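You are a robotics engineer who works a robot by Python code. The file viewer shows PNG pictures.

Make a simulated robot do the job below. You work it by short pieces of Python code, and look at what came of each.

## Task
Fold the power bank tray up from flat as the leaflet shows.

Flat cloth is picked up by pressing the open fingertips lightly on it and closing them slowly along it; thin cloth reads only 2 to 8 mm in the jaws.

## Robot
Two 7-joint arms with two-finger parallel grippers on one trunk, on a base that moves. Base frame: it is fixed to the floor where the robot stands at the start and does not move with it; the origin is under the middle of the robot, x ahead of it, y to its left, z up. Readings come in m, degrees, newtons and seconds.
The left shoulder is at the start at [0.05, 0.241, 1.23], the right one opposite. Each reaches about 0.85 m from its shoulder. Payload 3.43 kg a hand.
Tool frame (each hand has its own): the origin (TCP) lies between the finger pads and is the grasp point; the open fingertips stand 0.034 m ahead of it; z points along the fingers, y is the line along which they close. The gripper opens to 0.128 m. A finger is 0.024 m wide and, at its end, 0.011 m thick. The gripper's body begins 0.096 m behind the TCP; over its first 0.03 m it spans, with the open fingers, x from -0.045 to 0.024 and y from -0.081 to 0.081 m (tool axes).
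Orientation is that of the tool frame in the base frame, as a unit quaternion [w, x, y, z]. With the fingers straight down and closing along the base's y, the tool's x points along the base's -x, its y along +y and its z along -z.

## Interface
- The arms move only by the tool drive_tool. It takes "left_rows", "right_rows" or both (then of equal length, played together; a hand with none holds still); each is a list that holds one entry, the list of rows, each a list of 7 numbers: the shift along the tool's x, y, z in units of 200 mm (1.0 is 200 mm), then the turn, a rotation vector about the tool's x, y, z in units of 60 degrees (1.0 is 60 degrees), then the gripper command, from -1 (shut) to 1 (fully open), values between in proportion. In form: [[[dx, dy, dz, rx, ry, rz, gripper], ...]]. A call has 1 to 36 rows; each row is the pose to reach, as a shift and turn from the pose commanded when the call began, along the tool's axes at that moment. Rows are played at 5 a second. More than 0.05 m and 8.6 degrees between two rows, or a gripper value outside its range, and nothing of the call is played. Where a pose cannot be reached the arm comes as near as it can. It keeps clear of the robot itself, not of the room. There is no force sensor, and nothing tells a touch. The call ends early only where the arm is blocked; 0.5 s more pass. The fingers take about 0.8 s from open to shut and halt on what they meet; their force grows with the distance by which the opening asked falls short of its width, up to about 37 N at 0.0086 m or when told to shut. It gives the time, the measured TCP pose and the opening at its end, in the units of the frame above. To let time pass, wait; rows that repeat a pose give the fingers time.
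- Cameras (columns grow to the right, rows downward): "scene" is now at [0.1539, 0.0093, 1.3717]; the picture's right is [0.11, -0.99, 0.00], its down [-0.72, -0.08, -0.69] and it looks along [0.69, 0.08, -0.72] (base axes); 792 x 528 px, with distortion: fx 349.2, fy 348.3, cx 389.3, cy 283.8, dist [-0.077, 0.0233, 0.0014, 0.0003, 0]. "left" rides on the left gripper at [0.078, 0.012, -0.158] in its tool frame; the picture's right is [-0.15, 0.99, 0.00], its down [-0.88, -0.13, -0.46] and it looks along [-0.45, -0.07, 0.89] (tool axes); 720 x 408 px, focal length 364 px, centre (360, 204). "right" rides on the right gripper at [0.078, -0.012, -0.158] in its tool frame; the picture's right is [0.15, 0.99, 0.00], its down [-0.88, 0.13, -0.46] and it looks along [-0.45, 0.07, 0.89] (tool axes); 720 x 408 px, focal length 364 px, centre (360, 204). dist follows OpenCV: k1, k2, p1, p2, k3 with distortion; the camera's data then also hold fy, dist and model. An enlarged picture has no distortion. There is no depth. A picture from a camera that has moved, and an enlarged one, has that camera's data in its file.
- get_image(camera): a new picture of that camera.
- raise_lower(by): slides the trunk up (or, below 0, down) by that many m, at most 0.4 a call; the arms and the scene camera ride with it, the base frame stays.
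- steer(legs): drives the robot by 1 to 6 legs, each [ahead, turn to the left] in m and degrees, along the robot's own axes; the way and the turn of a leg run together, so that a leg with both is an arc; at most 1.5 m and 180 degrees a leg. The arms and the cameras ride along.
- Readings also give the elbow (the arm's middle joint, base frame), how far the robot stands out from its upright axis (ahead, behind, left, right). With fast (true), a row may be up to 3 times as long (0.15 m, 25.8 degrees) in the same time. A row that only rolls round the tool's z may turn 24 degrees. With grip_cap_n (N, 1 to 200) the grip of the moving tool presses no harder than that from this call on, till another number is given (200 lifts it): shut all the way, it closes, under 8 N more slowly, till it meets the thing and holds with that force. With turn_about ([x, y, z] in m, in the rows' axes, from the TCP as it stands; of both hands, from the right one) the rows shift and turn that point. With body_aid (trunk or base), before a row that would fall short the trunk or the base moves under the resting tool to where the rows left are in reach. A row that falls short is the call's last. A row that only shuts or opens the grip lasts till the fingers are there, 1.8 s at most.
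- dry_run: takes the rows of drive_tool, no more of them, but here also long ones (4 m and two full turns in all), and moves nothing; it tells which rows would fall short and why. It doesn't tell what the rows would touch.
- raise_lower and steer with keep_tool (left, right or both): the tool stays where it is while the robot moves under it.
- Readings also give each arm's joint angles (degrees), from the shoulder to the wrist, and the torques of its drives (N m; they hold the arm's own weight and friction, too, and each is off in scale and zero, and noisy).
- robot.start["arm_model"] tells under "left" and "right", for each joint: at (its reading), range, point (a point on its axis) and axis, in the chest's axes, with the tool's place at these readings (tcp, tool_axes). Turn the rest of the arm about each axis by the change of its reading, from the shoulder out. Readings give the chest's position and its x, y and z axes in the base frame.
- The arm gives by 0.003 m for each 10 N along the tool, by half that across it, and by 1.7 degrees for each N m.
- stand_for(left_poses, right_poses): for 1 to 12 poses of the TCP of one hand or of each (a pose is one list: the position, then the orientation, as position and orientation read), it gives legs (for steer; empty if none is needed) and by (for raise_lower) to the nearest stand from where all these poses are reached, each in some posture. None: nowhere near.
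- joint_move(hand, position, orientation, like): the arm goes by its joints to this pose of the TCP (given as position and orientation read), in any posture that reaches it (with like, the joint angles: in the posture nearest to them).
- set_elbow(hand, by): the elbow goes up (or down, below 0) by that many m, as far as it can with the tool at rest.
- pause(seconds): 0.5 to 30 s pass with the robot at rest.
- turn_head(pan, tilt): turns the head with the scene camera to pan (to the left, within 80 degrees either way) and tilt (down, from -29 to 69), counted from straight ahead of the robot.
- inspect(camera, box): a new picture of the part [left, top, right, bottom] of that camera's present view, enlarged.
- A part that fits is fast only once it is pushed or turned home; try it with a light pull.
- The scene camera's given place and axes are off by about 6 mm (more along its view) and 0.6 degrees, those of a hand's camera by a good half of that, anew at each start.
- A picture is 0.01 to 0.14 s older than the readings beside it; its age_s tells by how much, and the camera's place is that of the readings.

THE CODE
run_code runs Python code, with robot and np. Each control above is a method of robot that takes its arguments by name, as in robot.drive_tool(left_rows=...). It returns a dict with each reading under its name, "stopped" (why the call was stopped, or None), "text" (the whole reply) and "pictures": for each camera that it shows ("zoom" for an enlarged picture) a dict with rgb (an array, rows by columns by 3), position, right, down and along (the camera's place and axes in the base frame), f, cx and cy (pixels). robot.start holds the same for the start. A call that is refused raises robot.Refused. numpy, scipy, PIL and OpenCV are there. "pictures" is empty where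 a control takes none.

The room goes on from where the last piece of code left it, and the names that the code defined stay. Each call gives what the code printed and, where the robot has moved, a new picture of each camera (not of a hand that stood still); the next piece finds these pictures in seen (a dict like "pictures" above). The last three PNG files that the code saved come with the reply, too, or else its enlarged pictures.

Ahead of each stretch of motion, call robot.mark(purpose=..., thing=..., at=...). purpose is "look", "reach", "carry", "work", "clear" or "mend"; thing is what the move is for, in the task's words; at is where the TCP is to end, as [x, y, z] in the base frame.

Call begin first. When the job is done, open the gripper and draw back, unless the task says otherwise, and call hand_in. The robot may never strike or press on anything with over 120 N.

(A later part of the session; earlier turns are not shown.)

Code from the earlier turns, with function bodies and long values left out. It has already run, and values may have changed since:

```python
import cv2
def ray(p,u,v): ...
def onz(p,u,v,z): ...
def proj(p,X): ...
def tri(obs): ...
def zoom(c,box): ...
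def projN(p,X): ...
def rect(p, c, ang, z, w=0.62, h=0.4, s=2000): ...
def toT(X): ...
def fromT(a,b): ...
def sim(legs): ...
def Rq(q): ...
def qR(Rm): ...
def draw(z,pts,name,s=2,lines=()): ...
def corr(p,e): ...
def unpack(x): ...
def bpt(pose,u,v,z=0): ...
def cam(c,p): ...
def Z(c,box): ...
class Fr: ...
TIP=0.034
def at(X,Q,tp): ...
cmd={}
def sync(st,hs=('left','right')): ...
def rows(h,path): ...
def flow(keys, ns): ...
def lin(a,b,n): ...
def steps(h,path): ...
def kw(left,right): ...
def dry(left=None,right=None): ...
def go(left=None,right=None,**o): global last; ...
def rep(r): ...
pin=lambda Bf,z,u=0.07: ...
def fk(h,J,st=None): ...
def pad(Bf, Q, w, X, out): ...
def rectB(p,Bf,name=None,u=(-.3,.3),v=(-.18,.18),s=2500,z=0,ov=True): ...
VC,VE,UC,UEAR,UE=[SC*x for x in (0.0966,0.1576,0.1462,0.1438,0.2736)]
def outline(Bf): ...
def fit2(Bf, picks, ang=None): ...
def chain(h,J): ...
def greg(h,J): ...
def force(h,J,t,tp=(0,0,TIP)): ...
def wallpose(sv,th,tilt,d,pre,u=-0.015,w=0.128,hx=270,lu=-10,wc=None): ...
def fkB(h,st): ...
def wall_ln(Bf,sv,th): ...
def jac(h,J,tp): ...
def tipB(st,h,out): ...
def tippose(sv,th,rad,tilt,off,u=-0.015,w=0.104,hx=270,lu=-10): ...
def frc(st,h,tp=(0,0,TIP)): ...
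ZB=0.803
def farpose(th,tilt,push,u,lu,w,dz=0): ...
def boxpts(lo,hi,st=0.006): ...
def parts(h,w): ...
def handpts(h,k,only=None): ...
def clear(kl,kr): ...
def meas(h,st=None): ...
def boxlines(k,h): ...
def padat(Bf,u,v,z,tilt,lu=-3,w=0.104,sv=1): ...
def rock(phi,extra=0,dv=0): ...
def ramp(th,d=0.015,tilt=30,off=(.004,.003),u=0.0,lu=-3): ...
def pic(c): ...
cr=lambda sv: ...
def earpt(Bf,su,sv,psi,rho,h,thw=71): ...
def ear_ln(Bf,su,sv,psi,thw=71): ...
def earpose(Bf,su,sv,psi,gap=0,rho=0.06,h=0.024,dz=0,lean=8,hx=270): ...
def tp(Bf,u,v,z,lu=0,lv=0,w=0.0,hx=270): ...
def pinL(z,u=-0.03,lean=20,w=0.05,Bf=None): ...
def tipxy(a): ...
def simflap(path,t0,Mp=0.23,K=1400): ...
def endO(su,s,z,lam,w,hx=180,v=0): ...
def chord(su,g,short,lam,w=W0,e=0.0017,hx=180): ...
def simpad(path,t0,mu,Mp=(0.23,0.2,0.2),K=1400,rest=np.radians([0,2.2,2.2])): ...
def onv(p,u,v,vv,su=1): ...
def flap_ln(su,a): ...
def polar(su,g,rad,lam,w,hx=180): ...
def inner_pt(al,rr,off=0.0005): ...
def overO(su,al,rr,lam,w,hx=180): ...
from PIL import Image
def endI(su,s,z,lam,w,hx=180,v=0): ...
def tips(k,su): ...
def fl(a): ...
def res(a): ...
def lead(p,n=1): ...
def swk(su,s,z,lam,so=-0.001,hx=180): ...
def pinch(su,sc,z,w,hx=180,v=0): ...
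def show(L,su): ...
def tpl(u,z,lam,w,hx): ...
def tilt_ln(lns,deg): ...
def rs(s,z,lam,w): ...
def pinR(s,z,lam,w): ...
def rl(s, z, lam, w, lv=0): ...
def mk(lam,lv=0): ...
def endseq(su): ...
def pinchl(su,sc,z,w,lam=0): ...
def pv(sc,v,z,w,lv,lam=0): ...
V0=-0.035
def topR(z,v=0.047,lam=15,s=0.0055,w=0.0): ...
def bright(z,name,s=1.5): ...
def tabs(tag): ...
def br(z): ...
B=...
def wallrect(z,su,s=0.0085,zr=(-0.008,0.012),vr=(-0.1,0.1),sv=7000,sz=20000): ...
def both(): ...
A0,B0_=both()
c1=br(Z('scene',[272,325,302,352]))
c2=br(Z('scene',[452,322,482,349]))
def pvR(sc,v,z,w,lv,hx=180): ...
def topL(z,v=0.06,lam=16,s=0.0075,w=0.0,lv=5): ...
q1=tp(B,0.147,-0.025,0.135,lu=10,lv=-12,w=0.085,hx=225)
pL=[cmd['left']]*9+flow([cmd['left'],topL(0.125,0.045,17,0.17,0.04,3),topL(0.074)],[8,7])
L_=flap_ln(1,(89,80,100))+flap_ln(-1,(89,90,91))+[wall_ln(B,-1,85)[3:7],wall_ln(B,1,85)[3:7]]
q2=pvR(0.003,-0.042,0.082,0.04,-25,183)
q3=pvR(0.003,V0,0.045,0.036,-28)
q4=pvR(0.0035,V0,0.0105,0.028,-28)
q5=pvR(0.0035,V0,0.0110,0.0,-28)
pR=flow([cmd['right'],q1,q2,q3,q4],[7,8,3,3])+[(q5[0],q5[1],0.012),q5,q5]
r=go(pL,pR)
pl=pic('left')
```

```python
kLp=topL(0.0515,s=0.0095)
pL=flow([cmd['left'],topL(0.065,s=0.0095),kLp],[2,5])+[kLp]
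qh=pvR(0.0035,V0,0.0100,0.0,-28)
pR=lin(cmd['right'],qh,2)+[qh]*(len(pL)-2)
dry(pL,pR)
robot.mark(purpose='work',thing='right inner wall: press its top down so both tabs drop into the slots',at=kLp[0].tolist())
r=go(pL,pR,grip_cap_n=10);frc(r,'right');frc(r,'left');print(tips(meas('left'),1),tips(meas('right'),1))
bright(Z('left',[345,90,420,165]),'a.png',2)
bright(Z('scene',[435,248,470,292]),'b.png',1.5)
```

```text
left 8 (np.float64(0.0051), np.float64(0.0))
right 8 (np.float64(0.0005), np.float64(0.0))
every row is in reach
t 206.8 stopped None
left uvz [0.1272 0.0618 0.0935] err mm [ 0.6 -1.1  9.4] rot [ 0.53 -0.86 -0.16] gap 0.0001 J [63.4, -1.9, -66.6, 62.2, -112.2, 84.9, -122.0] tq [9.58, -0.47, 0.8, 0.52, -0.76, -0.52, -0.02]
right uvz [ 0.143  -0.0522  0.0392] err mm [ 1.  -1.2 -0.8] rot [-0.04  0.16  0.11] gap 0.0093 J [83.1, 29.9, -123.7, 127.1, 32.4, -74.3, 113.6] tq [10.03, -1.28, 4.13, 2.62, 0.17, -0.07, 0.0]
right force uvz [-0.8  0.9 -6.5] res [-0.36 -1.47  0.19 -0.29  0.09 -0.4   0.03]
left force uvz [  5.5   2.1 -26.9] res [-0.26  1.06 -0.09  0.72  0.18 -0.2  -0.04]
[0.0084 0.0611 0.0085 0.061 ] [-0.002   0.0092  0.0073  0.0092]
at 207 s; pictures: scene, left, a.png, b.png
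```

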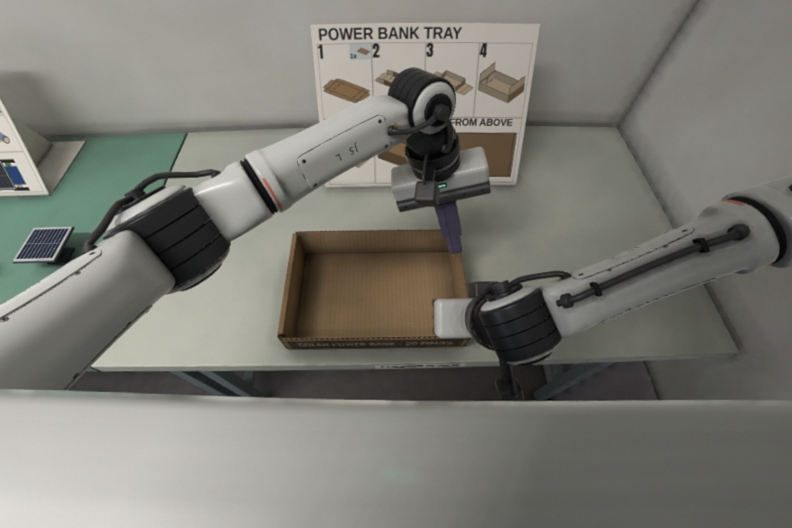

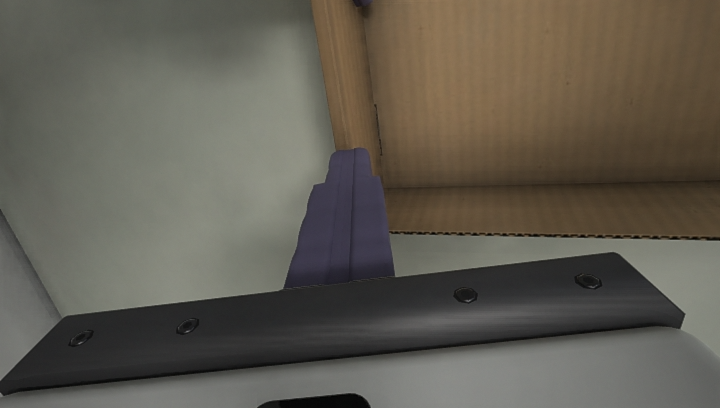

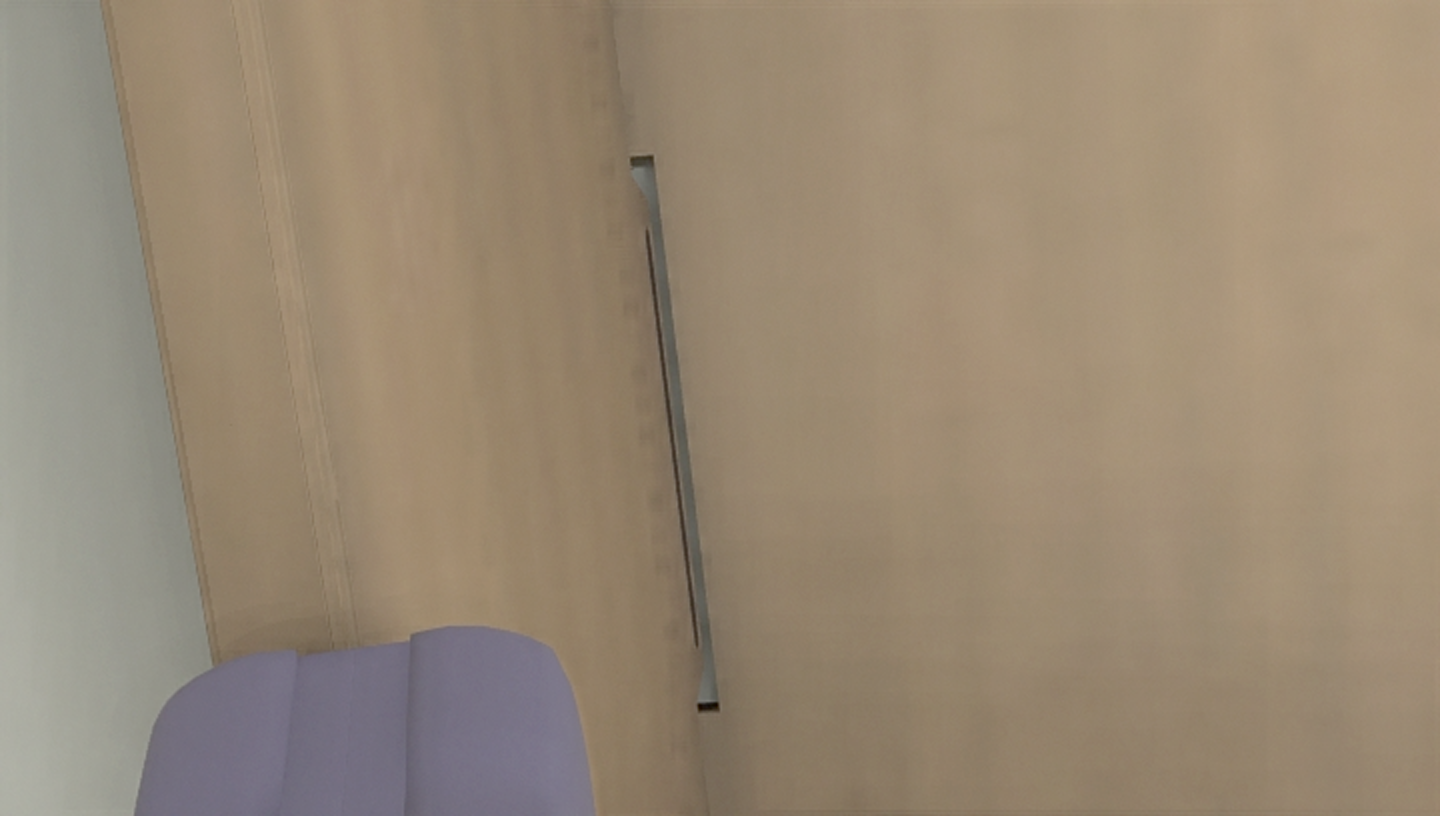

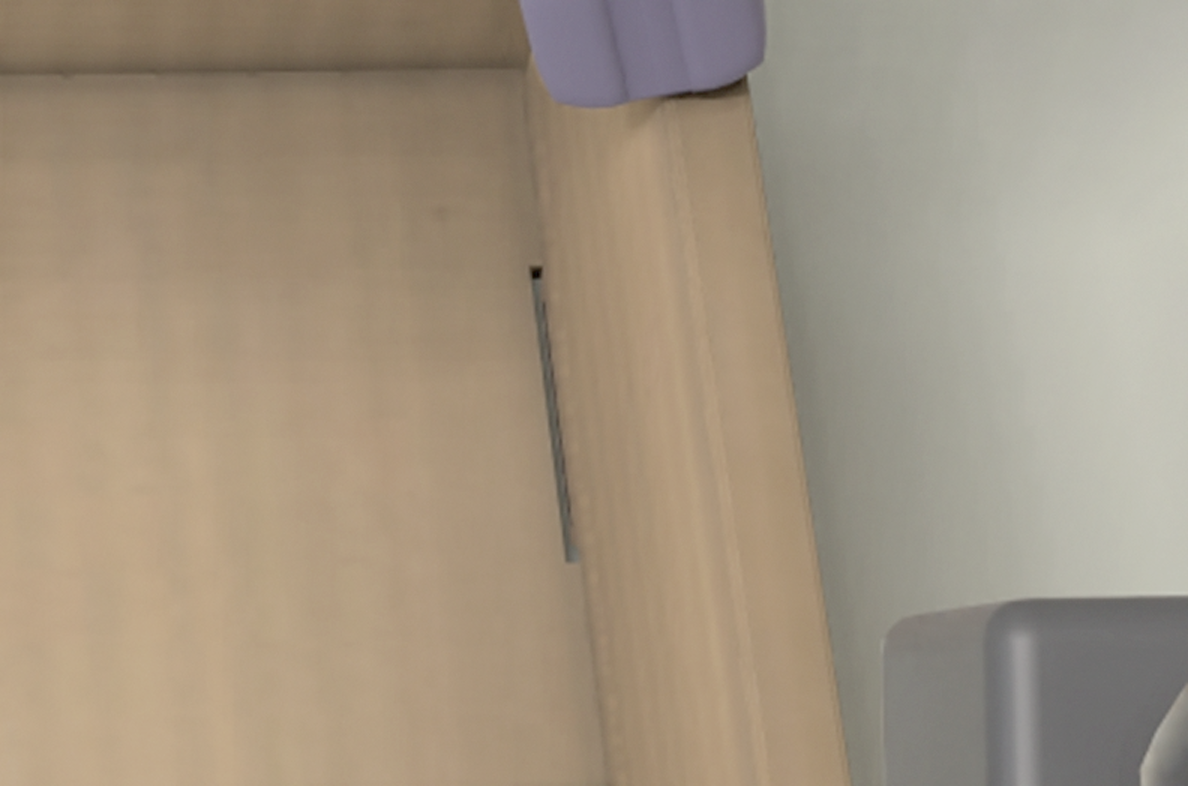

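```python
qo=pvR(0.004,V0,0.012,0.030,-28)
kLp2=topL(0.0495,s=0.0095);kLu=topL(0.075,s=0.0095)
kLe=tp(B,-0.24,0.0,0.17,lu=-20,w=0.128,hx=180)
pL=[kLp2]*4+flow([kLp2,kLu,topL(0.125,0.045,17,0.10,0.04,3),kLe],[4,5,10])
pL=[(k[0],k[1],0.0 if i<9 else k[2]) for i,k in enumerate(pL)]
pR=[(qh[0],qh[1],0.02),qo];pR+=[qo]*(len(pL)-2)
dry(pL,pR)
robot.mark(purpose='clear',thing='right end of the tray: let go and see that it holds',at=kLe[0].tolist())
r=go(pL,pR,grip_cap_n=200)
def viewtabs(camn,su):
    p=pic(camn);out=[]
    for vv in (-0.05,0.05):
        c=proj(p,B.p(su*(UC-0.008),vv,0));x=int(np.clip(c[0],60,660));y=int(np.clip(c[1],34,374))
        out.append(wallrect(Z(camn,[x-60,y-34,x+60,y+34]),su,zr=(-0.010,0.012)))
    return np.hstack([out[0][:,:700],out[1][:,700:]])
Image.fromarray(np.vstack([B0_,viewtabs('left',1)])).save('a.png')
```

```text
left 23 (np.float64(0.0354), np.float64(0.5))
right 23 (np.float64(0.0021), np.float64(0.0))
every row is in reach
t 211.8 stopped None
left uvz [-0.2553 -0.0005  0.1985] err mm [-3.7 -0.5 -3.4] rot [-0.04 -0.2   0.02] gap 0.1273 J [48.0, 65.0, -39.1, 109.3, -86.2, 93.5, -140.5] tq [12.91, 4.24, 9.76, 1.68, 0.24, -0.36, -0.04]
right uvz [ 0.1417 -0.0527  0.0419] err mm [ 0.1 -1.8 -0.1] rot [-0.04  0.16  0.11] gap 0.0303 J [83.1, 29.9, -123.6, 127.4, 32.4, -74.8, 113.8] tq [11.25, -0.73, 5.32, 2.18, -0.35, -0.27, 0.01]
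at 212 s; pictures: scene, right, left, a.png
```

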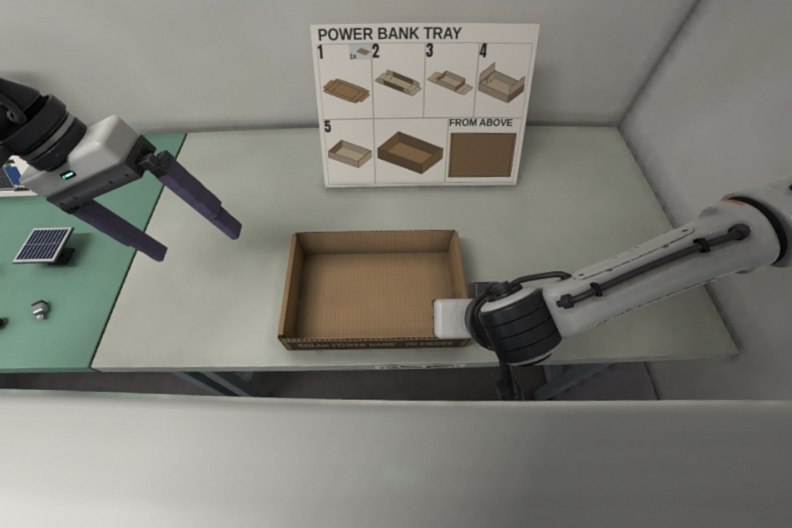

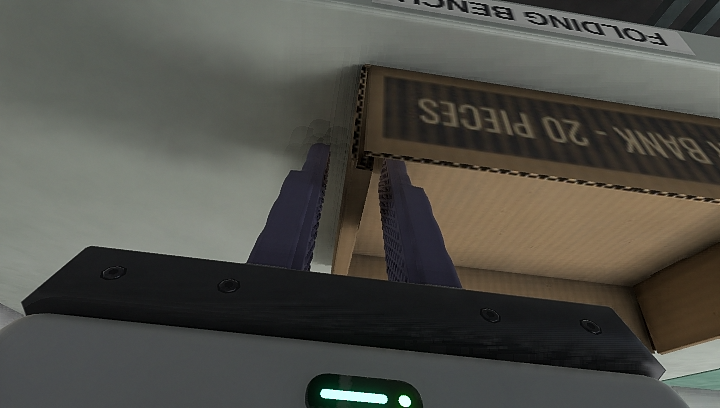

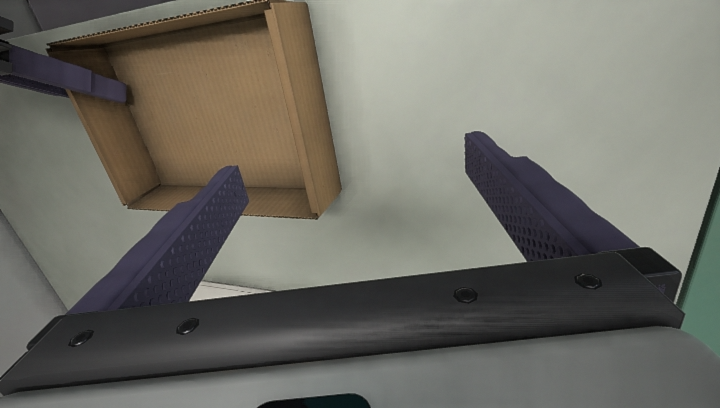

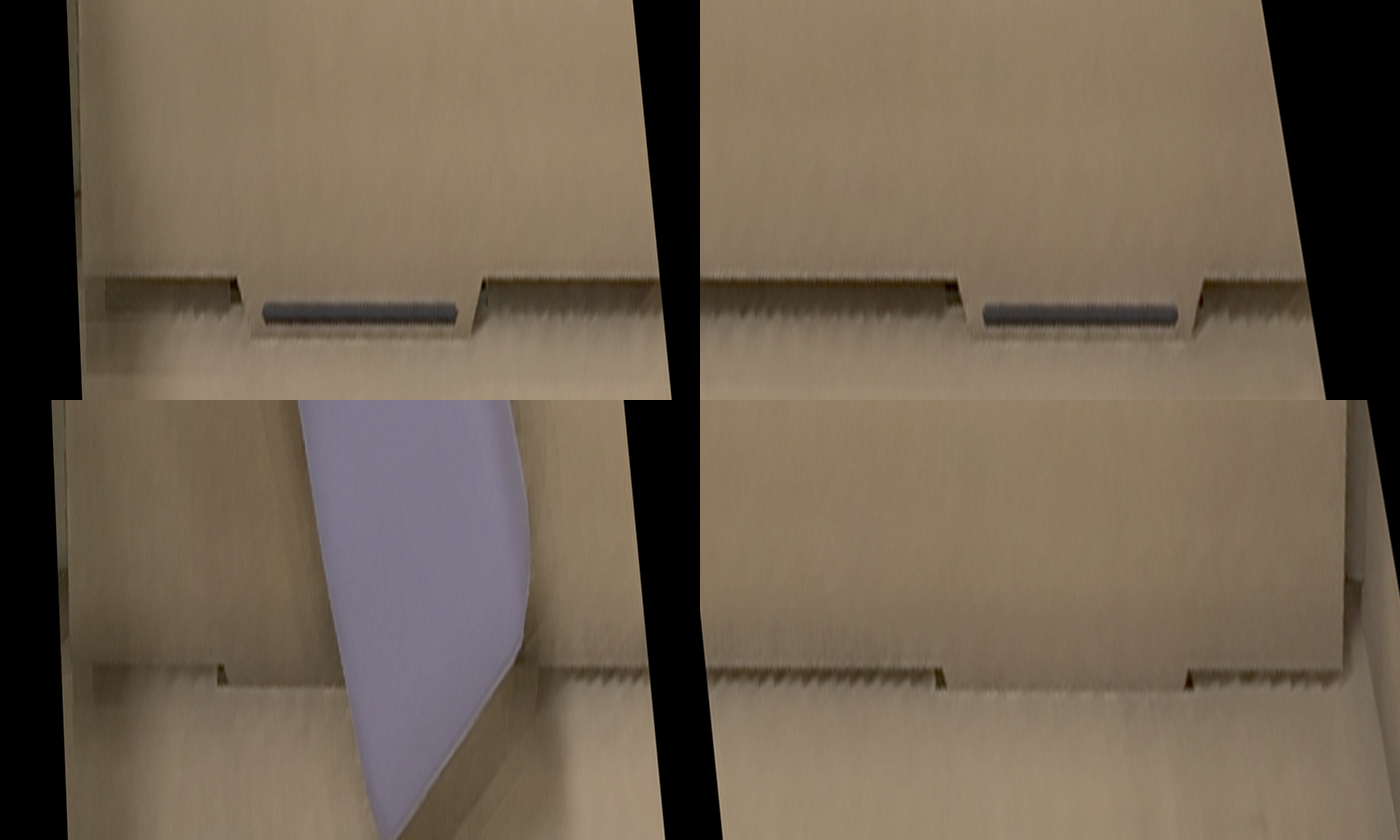

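```python
kRe=tp(B,0.24,0.0,0.17,lu=20,w=0.128,hx=180)
pR=flow([cmd['right'],pvR(0.004,-0.033,0.045,0.032,-24),pvR(0.002,-0.025,0.095,0.04,-16),kRe],[3,3,8])
dry(right=pR)
robot.mark(purpose='clear',thing='power bank tray',at=kRe[0].tolist())
r=go(right=pR)
r=robot.pause(seconds=4)
Image.fromarray(np.vstack([A0[150:],viewtabs('right',-1)[100:],viewtabs('left',1)[100:]])).save('a.png')
draw(Z('scene',[255,205,500,368]),[],'b.png',2)
```

```text
right 14 (np.float64(0.0207), np.float64(3.9))
every row is in reach
t 215.1 stopped None
left uvz [-0.2552 -0.0004  0.1984] err mm [-3.6 -0.4 -3.5] rot [-0.14 -0.07  0.  ] gap 0.1273 J [48.2, 64.8, -39.1, 109.2, -86.1, 93.8, -140.3] tq [14.16, 3.95, 9.4, 1.2, 0.16, -0.23, 0.02]
right uvz [ 0.2503 -0.0007  0.2049] err mm [-1.3 -0.7  3. ] rot [-0.1  -0.01  0.05] gap 0.128 J [101.1, 61.1, -103.6, 108.3, 108.8, -71.0, 41.4] tq [12.04, -2.06, 6.76, -0.32, 0.25, 0.24, 0.02]
at 219 s; pictures: scene, right, a.png, b.png
```

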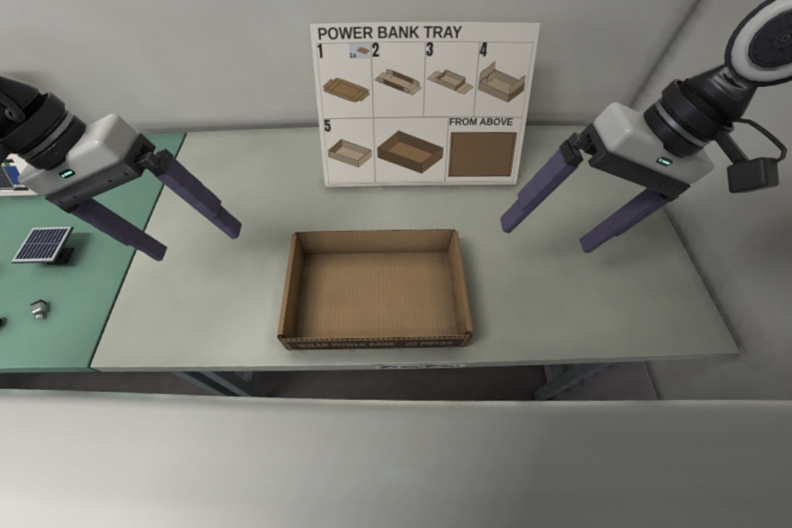

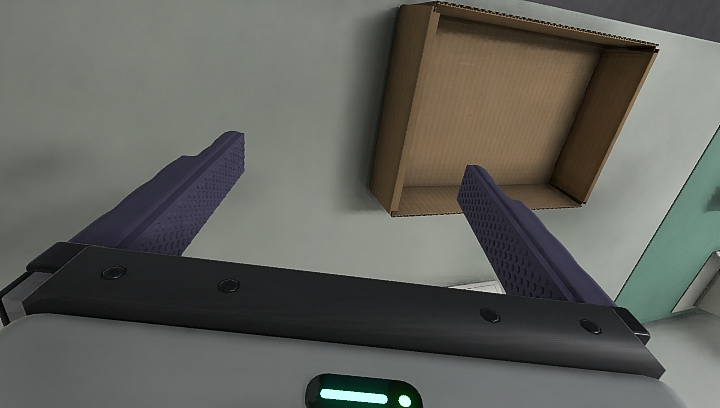

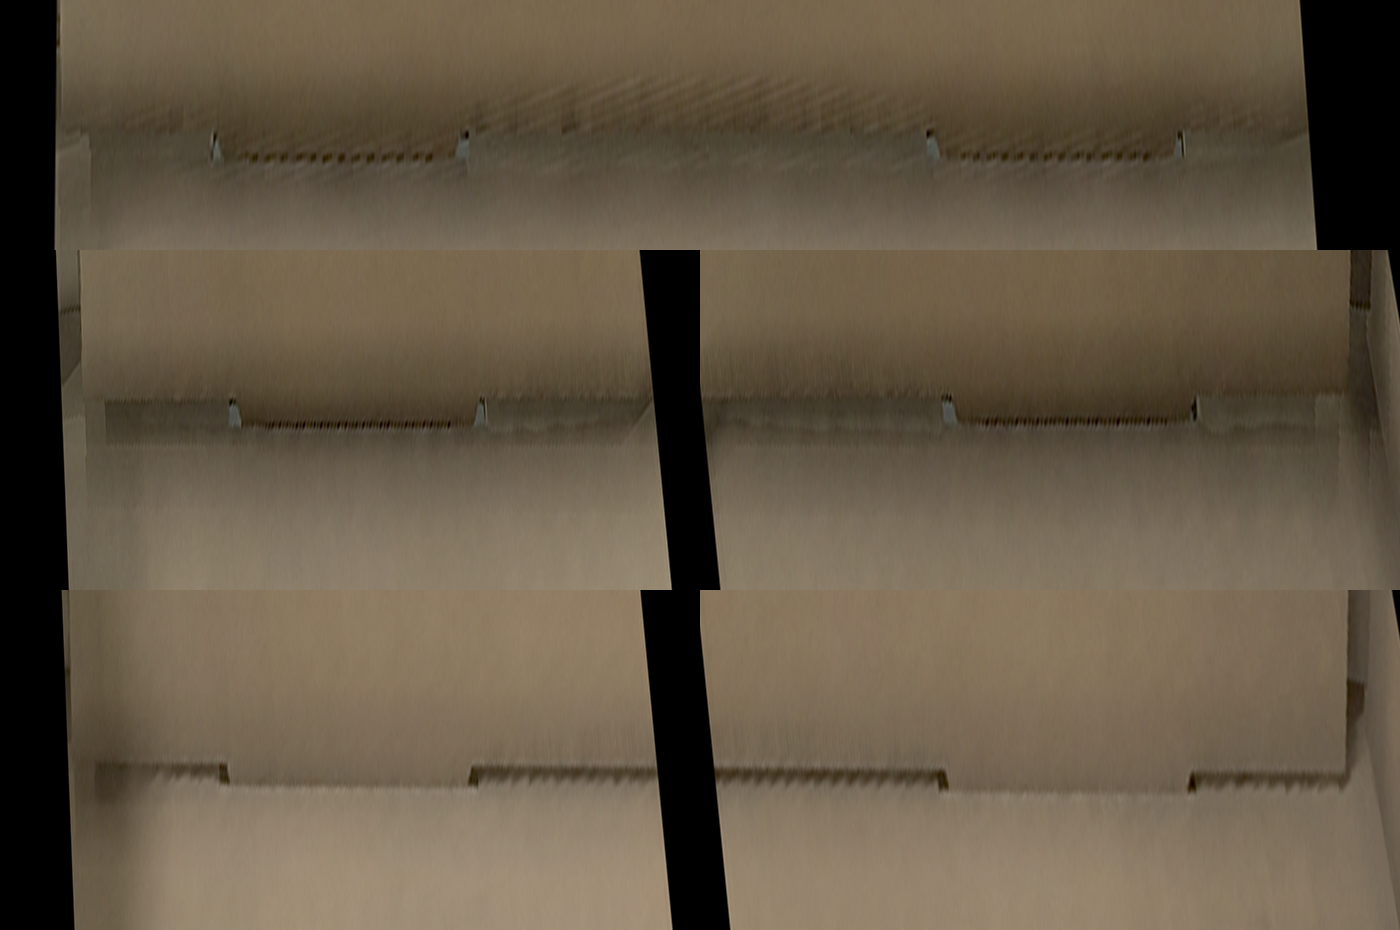

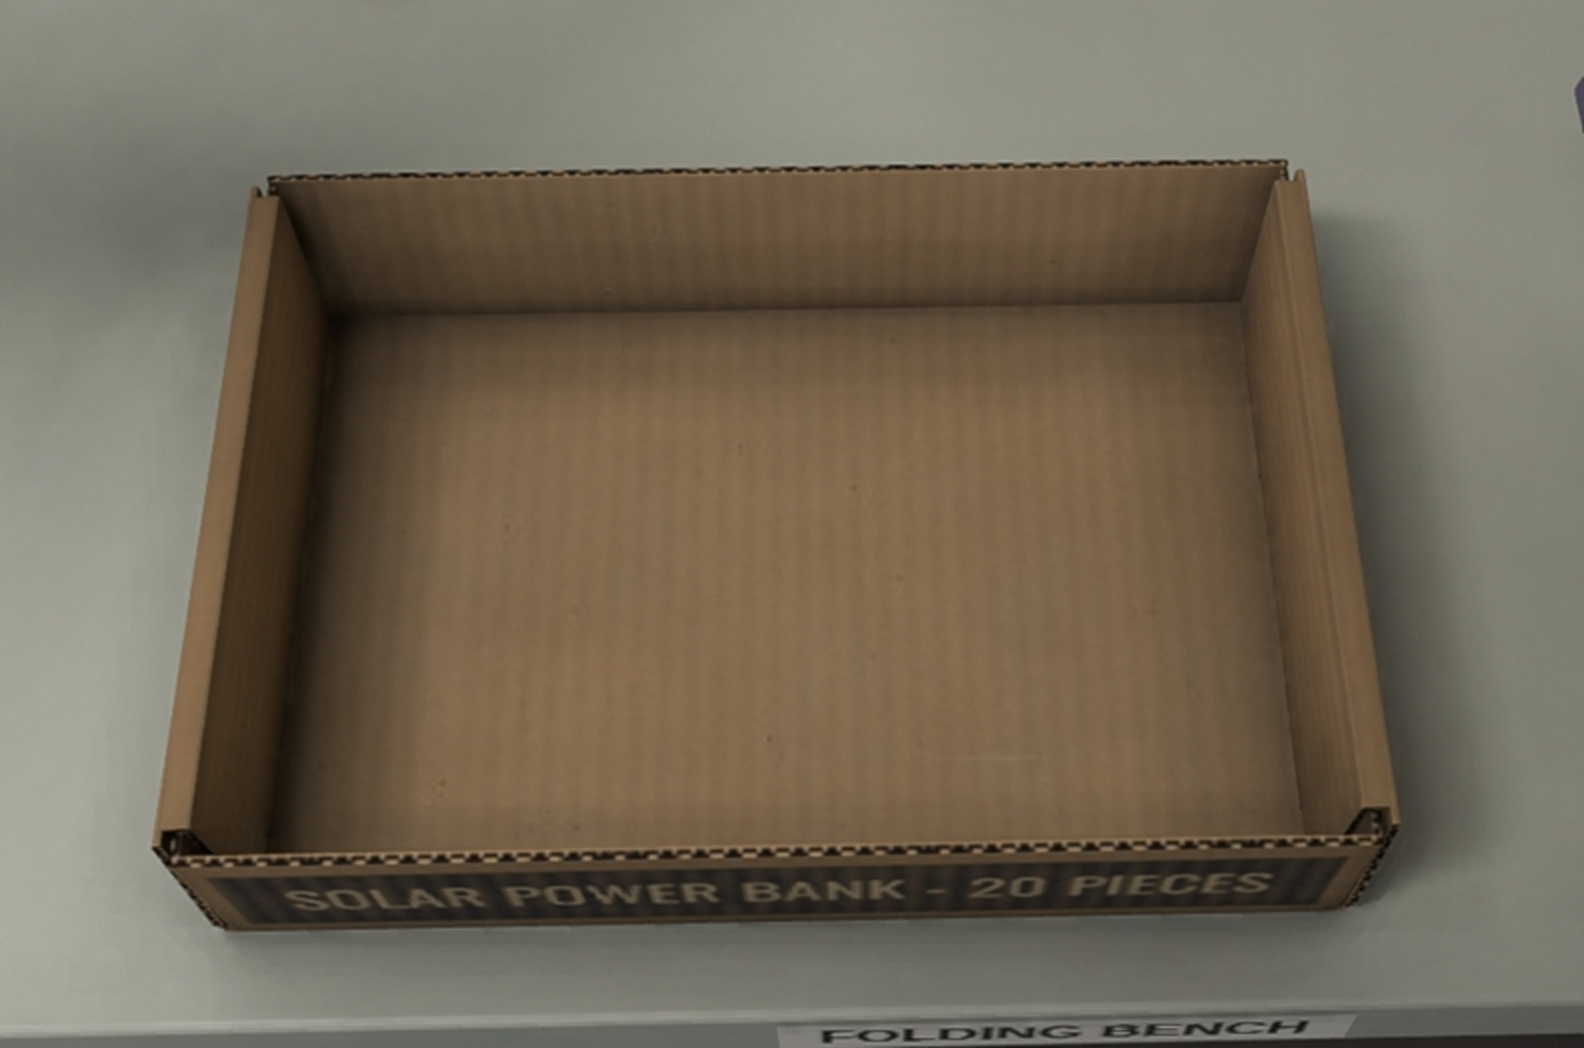

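```python
B=Fr(*B.p(-0.0024,0)[:2],ZB,B.an)
def topL2(z,s=0.007,lam=13,w=0.0): return tp(B,-UC+s,0,z,lu=lam,w=w,hx=180)
pL=flow([cmd['left'],tp(B,-0.175,0,0.115,lu=-2,w=0.03,hx=180),topL2(0.070),topL2(0.0505)],[5,5,5])
pL=[(k[0],k[1],0.0 if i>=7 else k[2]) for i,k in enumerate(pL)];pL+=[pL[-1]]
dry(left=pL)
```

```text
left 16 (np.float64(0.0214), np.float64(4.3))
every row is in reach
at 219 s; pictures: scene
```

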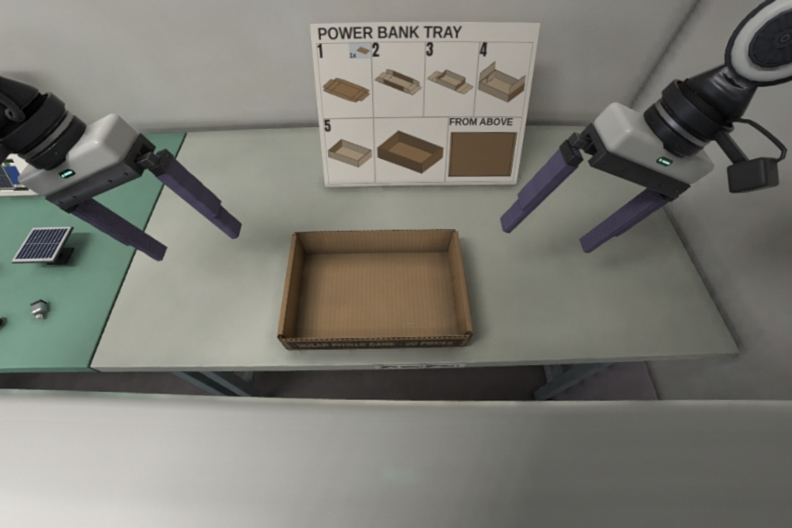

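```python
robot.mark(purpose='work',thing='left inner wall: press its top down, tabs fully home',at=pL[-1][0].tolist())
r=go(left=pL);frc(r,'left');print(tips(meas('left'),-1))
T1=viewtabs('right',-1)[150:];Image.fromarray(T1).save('a.png')
```

```text
t 222.3 stopped None
left uvz [-0.1306  0.0007  0.0928] err mm [0.3 0.7 9.2] rot [ 0.01  0.27 -0.26] gap 0.0003 J [70.0, 31.5, -84.7, 102.9, -111.6, 101.3, -108.1] tq [7.03, -0.34, 1.87, -0.36, -0.33, -2.39, 0.0]
right uvz [ 0.2535 -0.0036  0.205 ] err mm [-0.5 -3.6  3.1] rot [-0.03 -0.25  0.03] gap 0.128 J [101.1, 61.1, -104.1, 108.5, 108.5, -70.6, 41.5] tq [10.79, -1.57, 6.55, -0.2, 0.41, 0.22, -0.01]
left force uvz [  2.6   3.4 -33. ] res [-0.22 -1.02 -0.18  0.1  -0.26  0.26  0.01]
[0.007  0.0597 0.0073 0.0597]
at 222 s; pictures: scene, left, a.png
```

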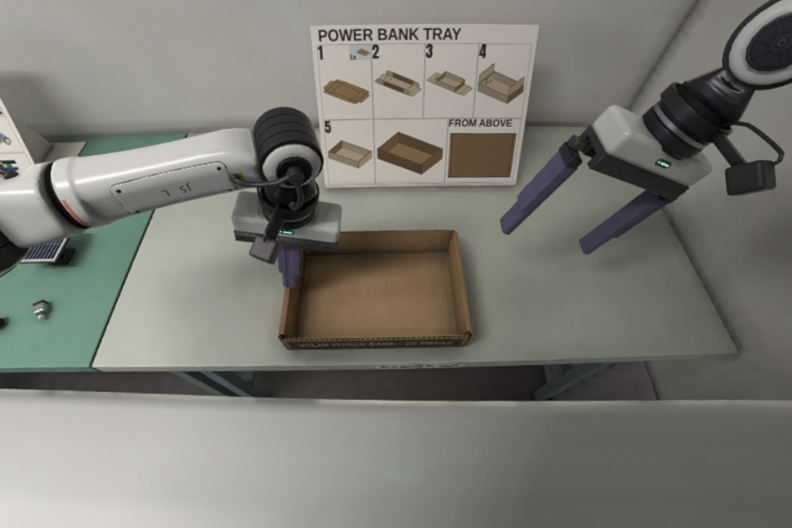

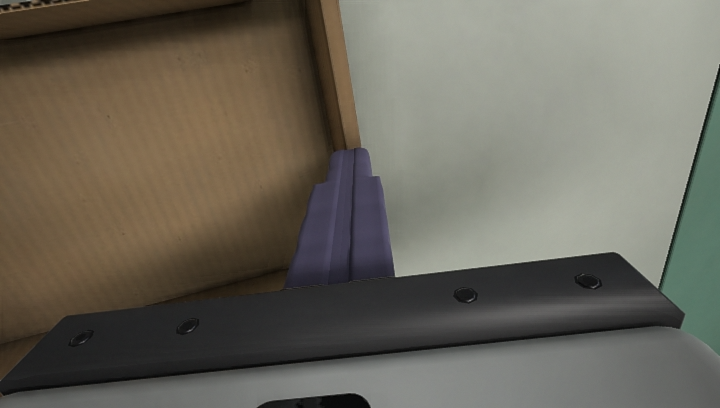

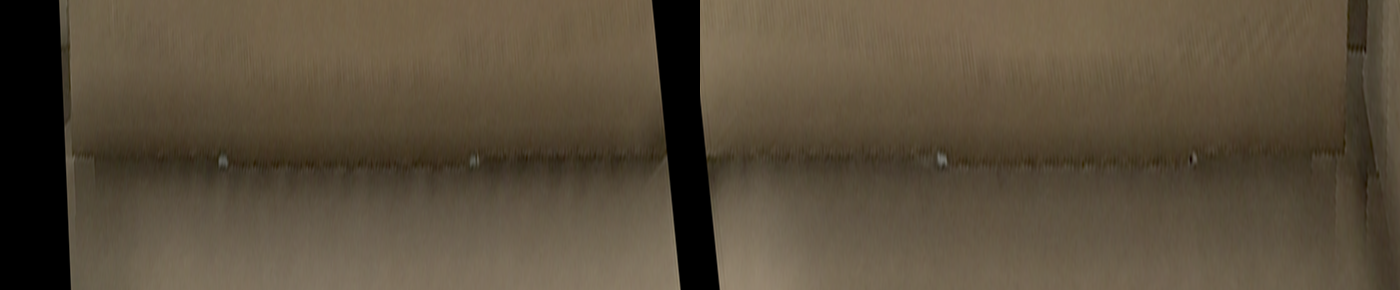

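```python
kLe=tp(B,-0.24,0.0,0.17,lu=-20,w=0.128,hx=180)
pL=flow([cmd['left'],topL2(0.074),tp(B,-0.175,0,0.12,lu=-2,w=0.05,hx=180),kLe],[4,4,6])
pL=[(k[0],k[1],0.0 if i<4 else k[2]) for i,k in enumerate(pL)]
dry(left=pL)
robot.mark(purpose='clear',thing='power bank tray',at=kLe[0].tolist())
r=go(left=pL)
r=robot.pause(seconds=4)
Image.fromarray(np.vstack([viewtabs('right',-1)[100:],viewtabs('left',1)[100:]])).save('a.png')
draw(Z('scene',[255,205,500,368]),[],'b.png',2)
```

```text
left 14 (np.float64(0.0184), np.float64(4.5))
every row is in reach
t 225.6 stopped None
left uvz [-2.511e-01  1.000e-04  2.008e-01] err mm [ 0.5  0.1 -1.1] rot [ 0.35 -0.26 -0.25] gap 0.128 J [66.7, 70.7, -63.3, 109.4, -79.9, 84.0, -141.8] tq [14.17, 2.21, 9.3, 0.72, 0.14, -0.21, 0.02]
right uvz [ 0.2524 -0.0004  0.2048] err mm [-1.7 -0.4  2.9] rot [-0.01 -0.02 -0.08] gap 0.128 J [101.2, 61.1, -104.0, 108.4, 108.6, -70.7, 41.5] tq [11.94, -2.02, 6.81, -0.45, 0.29, 0.22, 0.0]
at 230 s; pictures: scene, left, a.png, b.png
```

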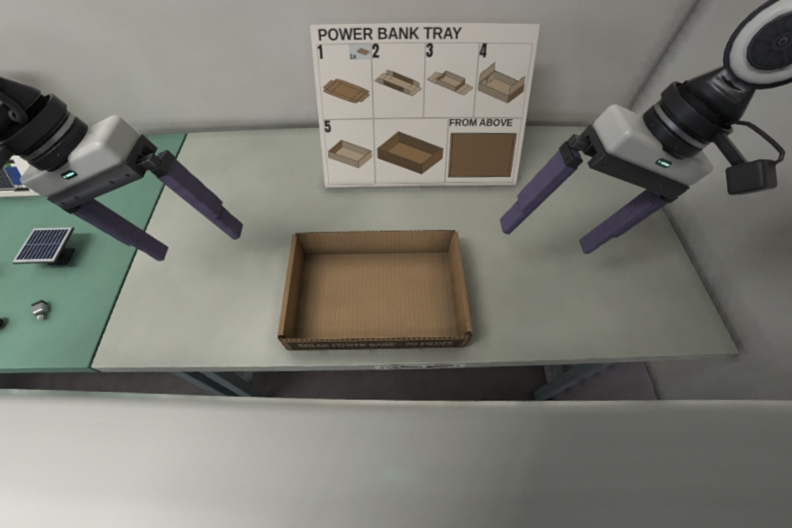

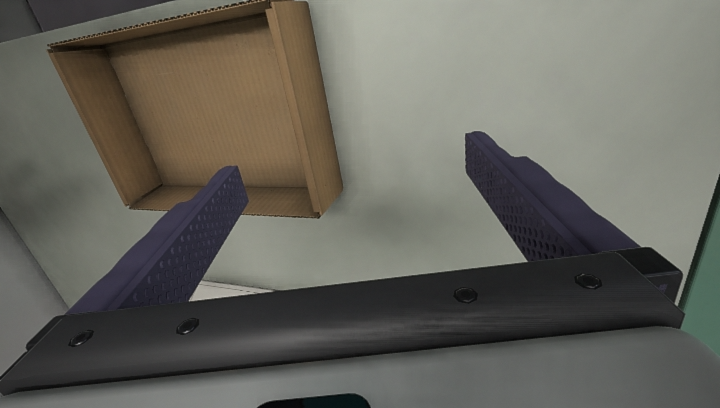

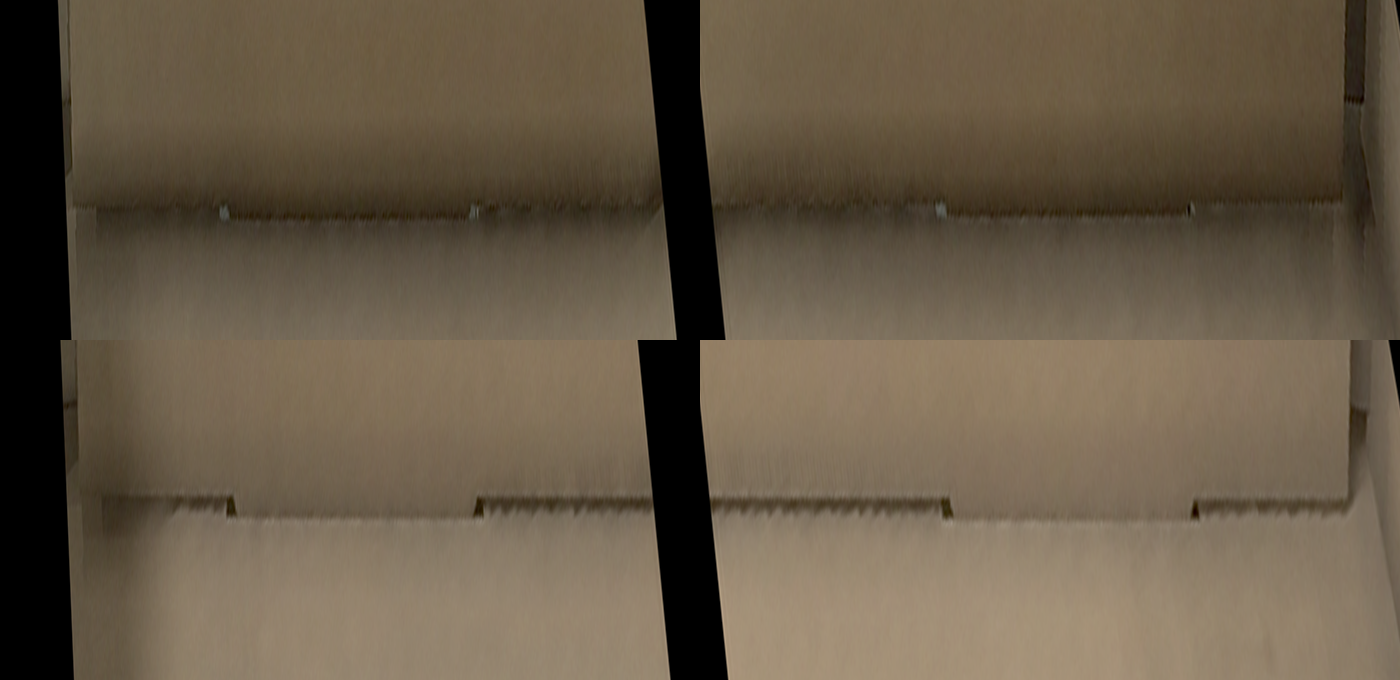

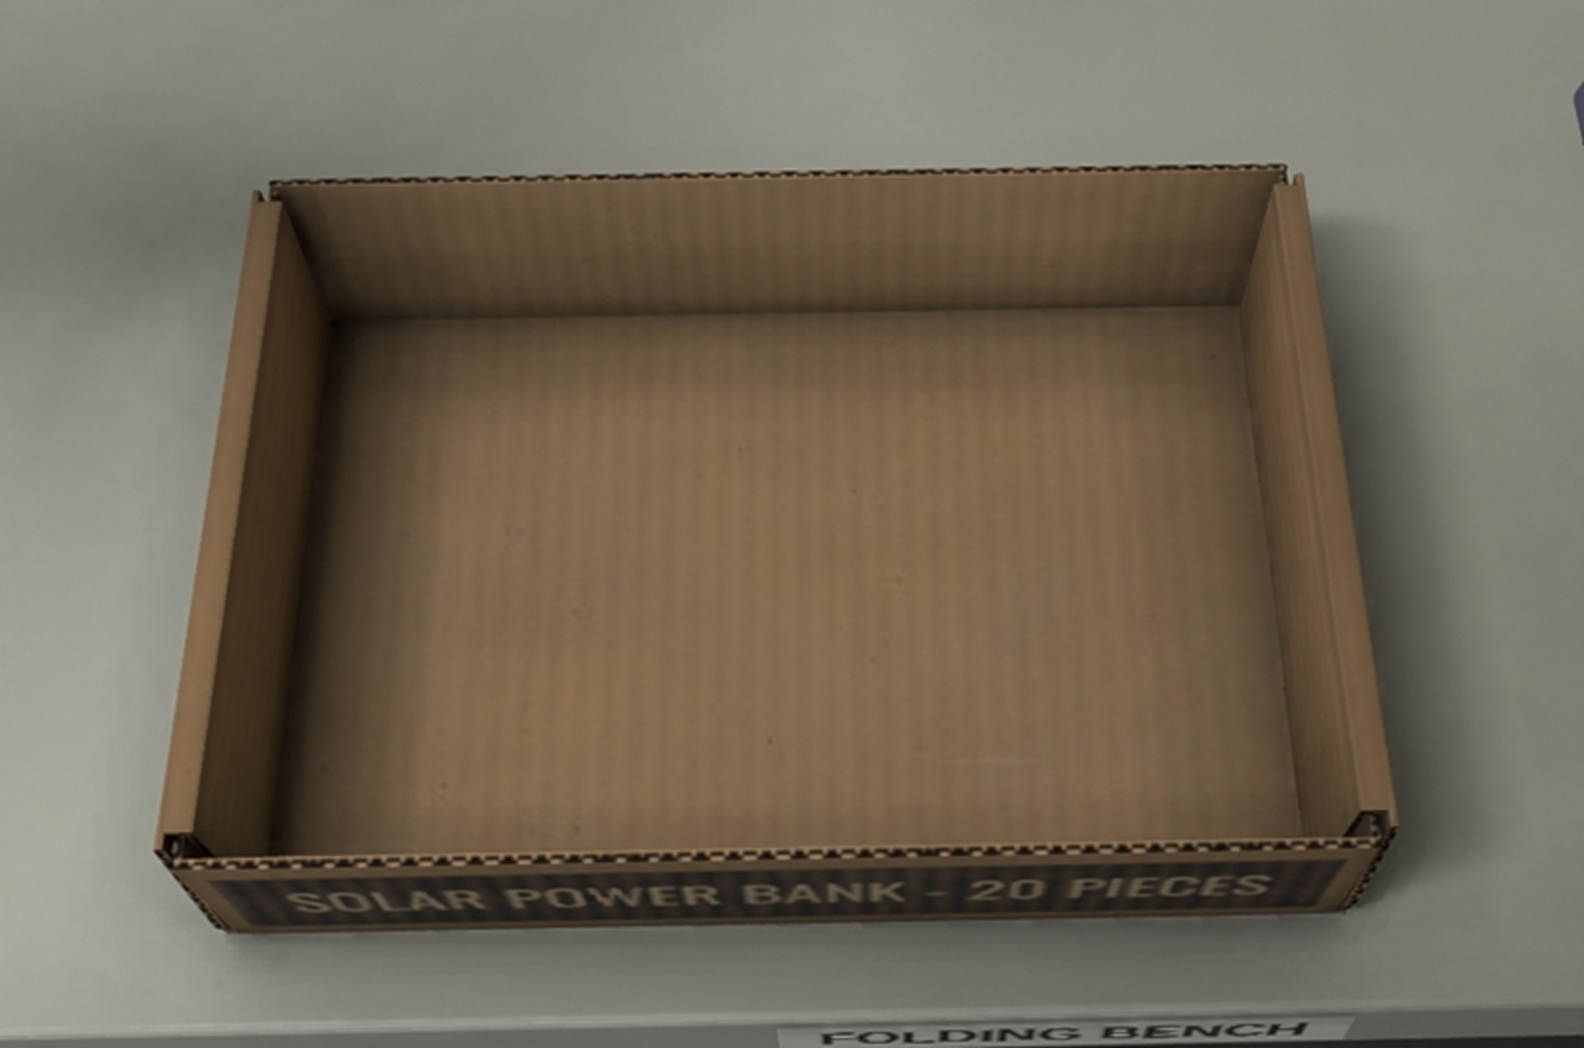

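Request:
hand_in()

```text
Handed in.
```

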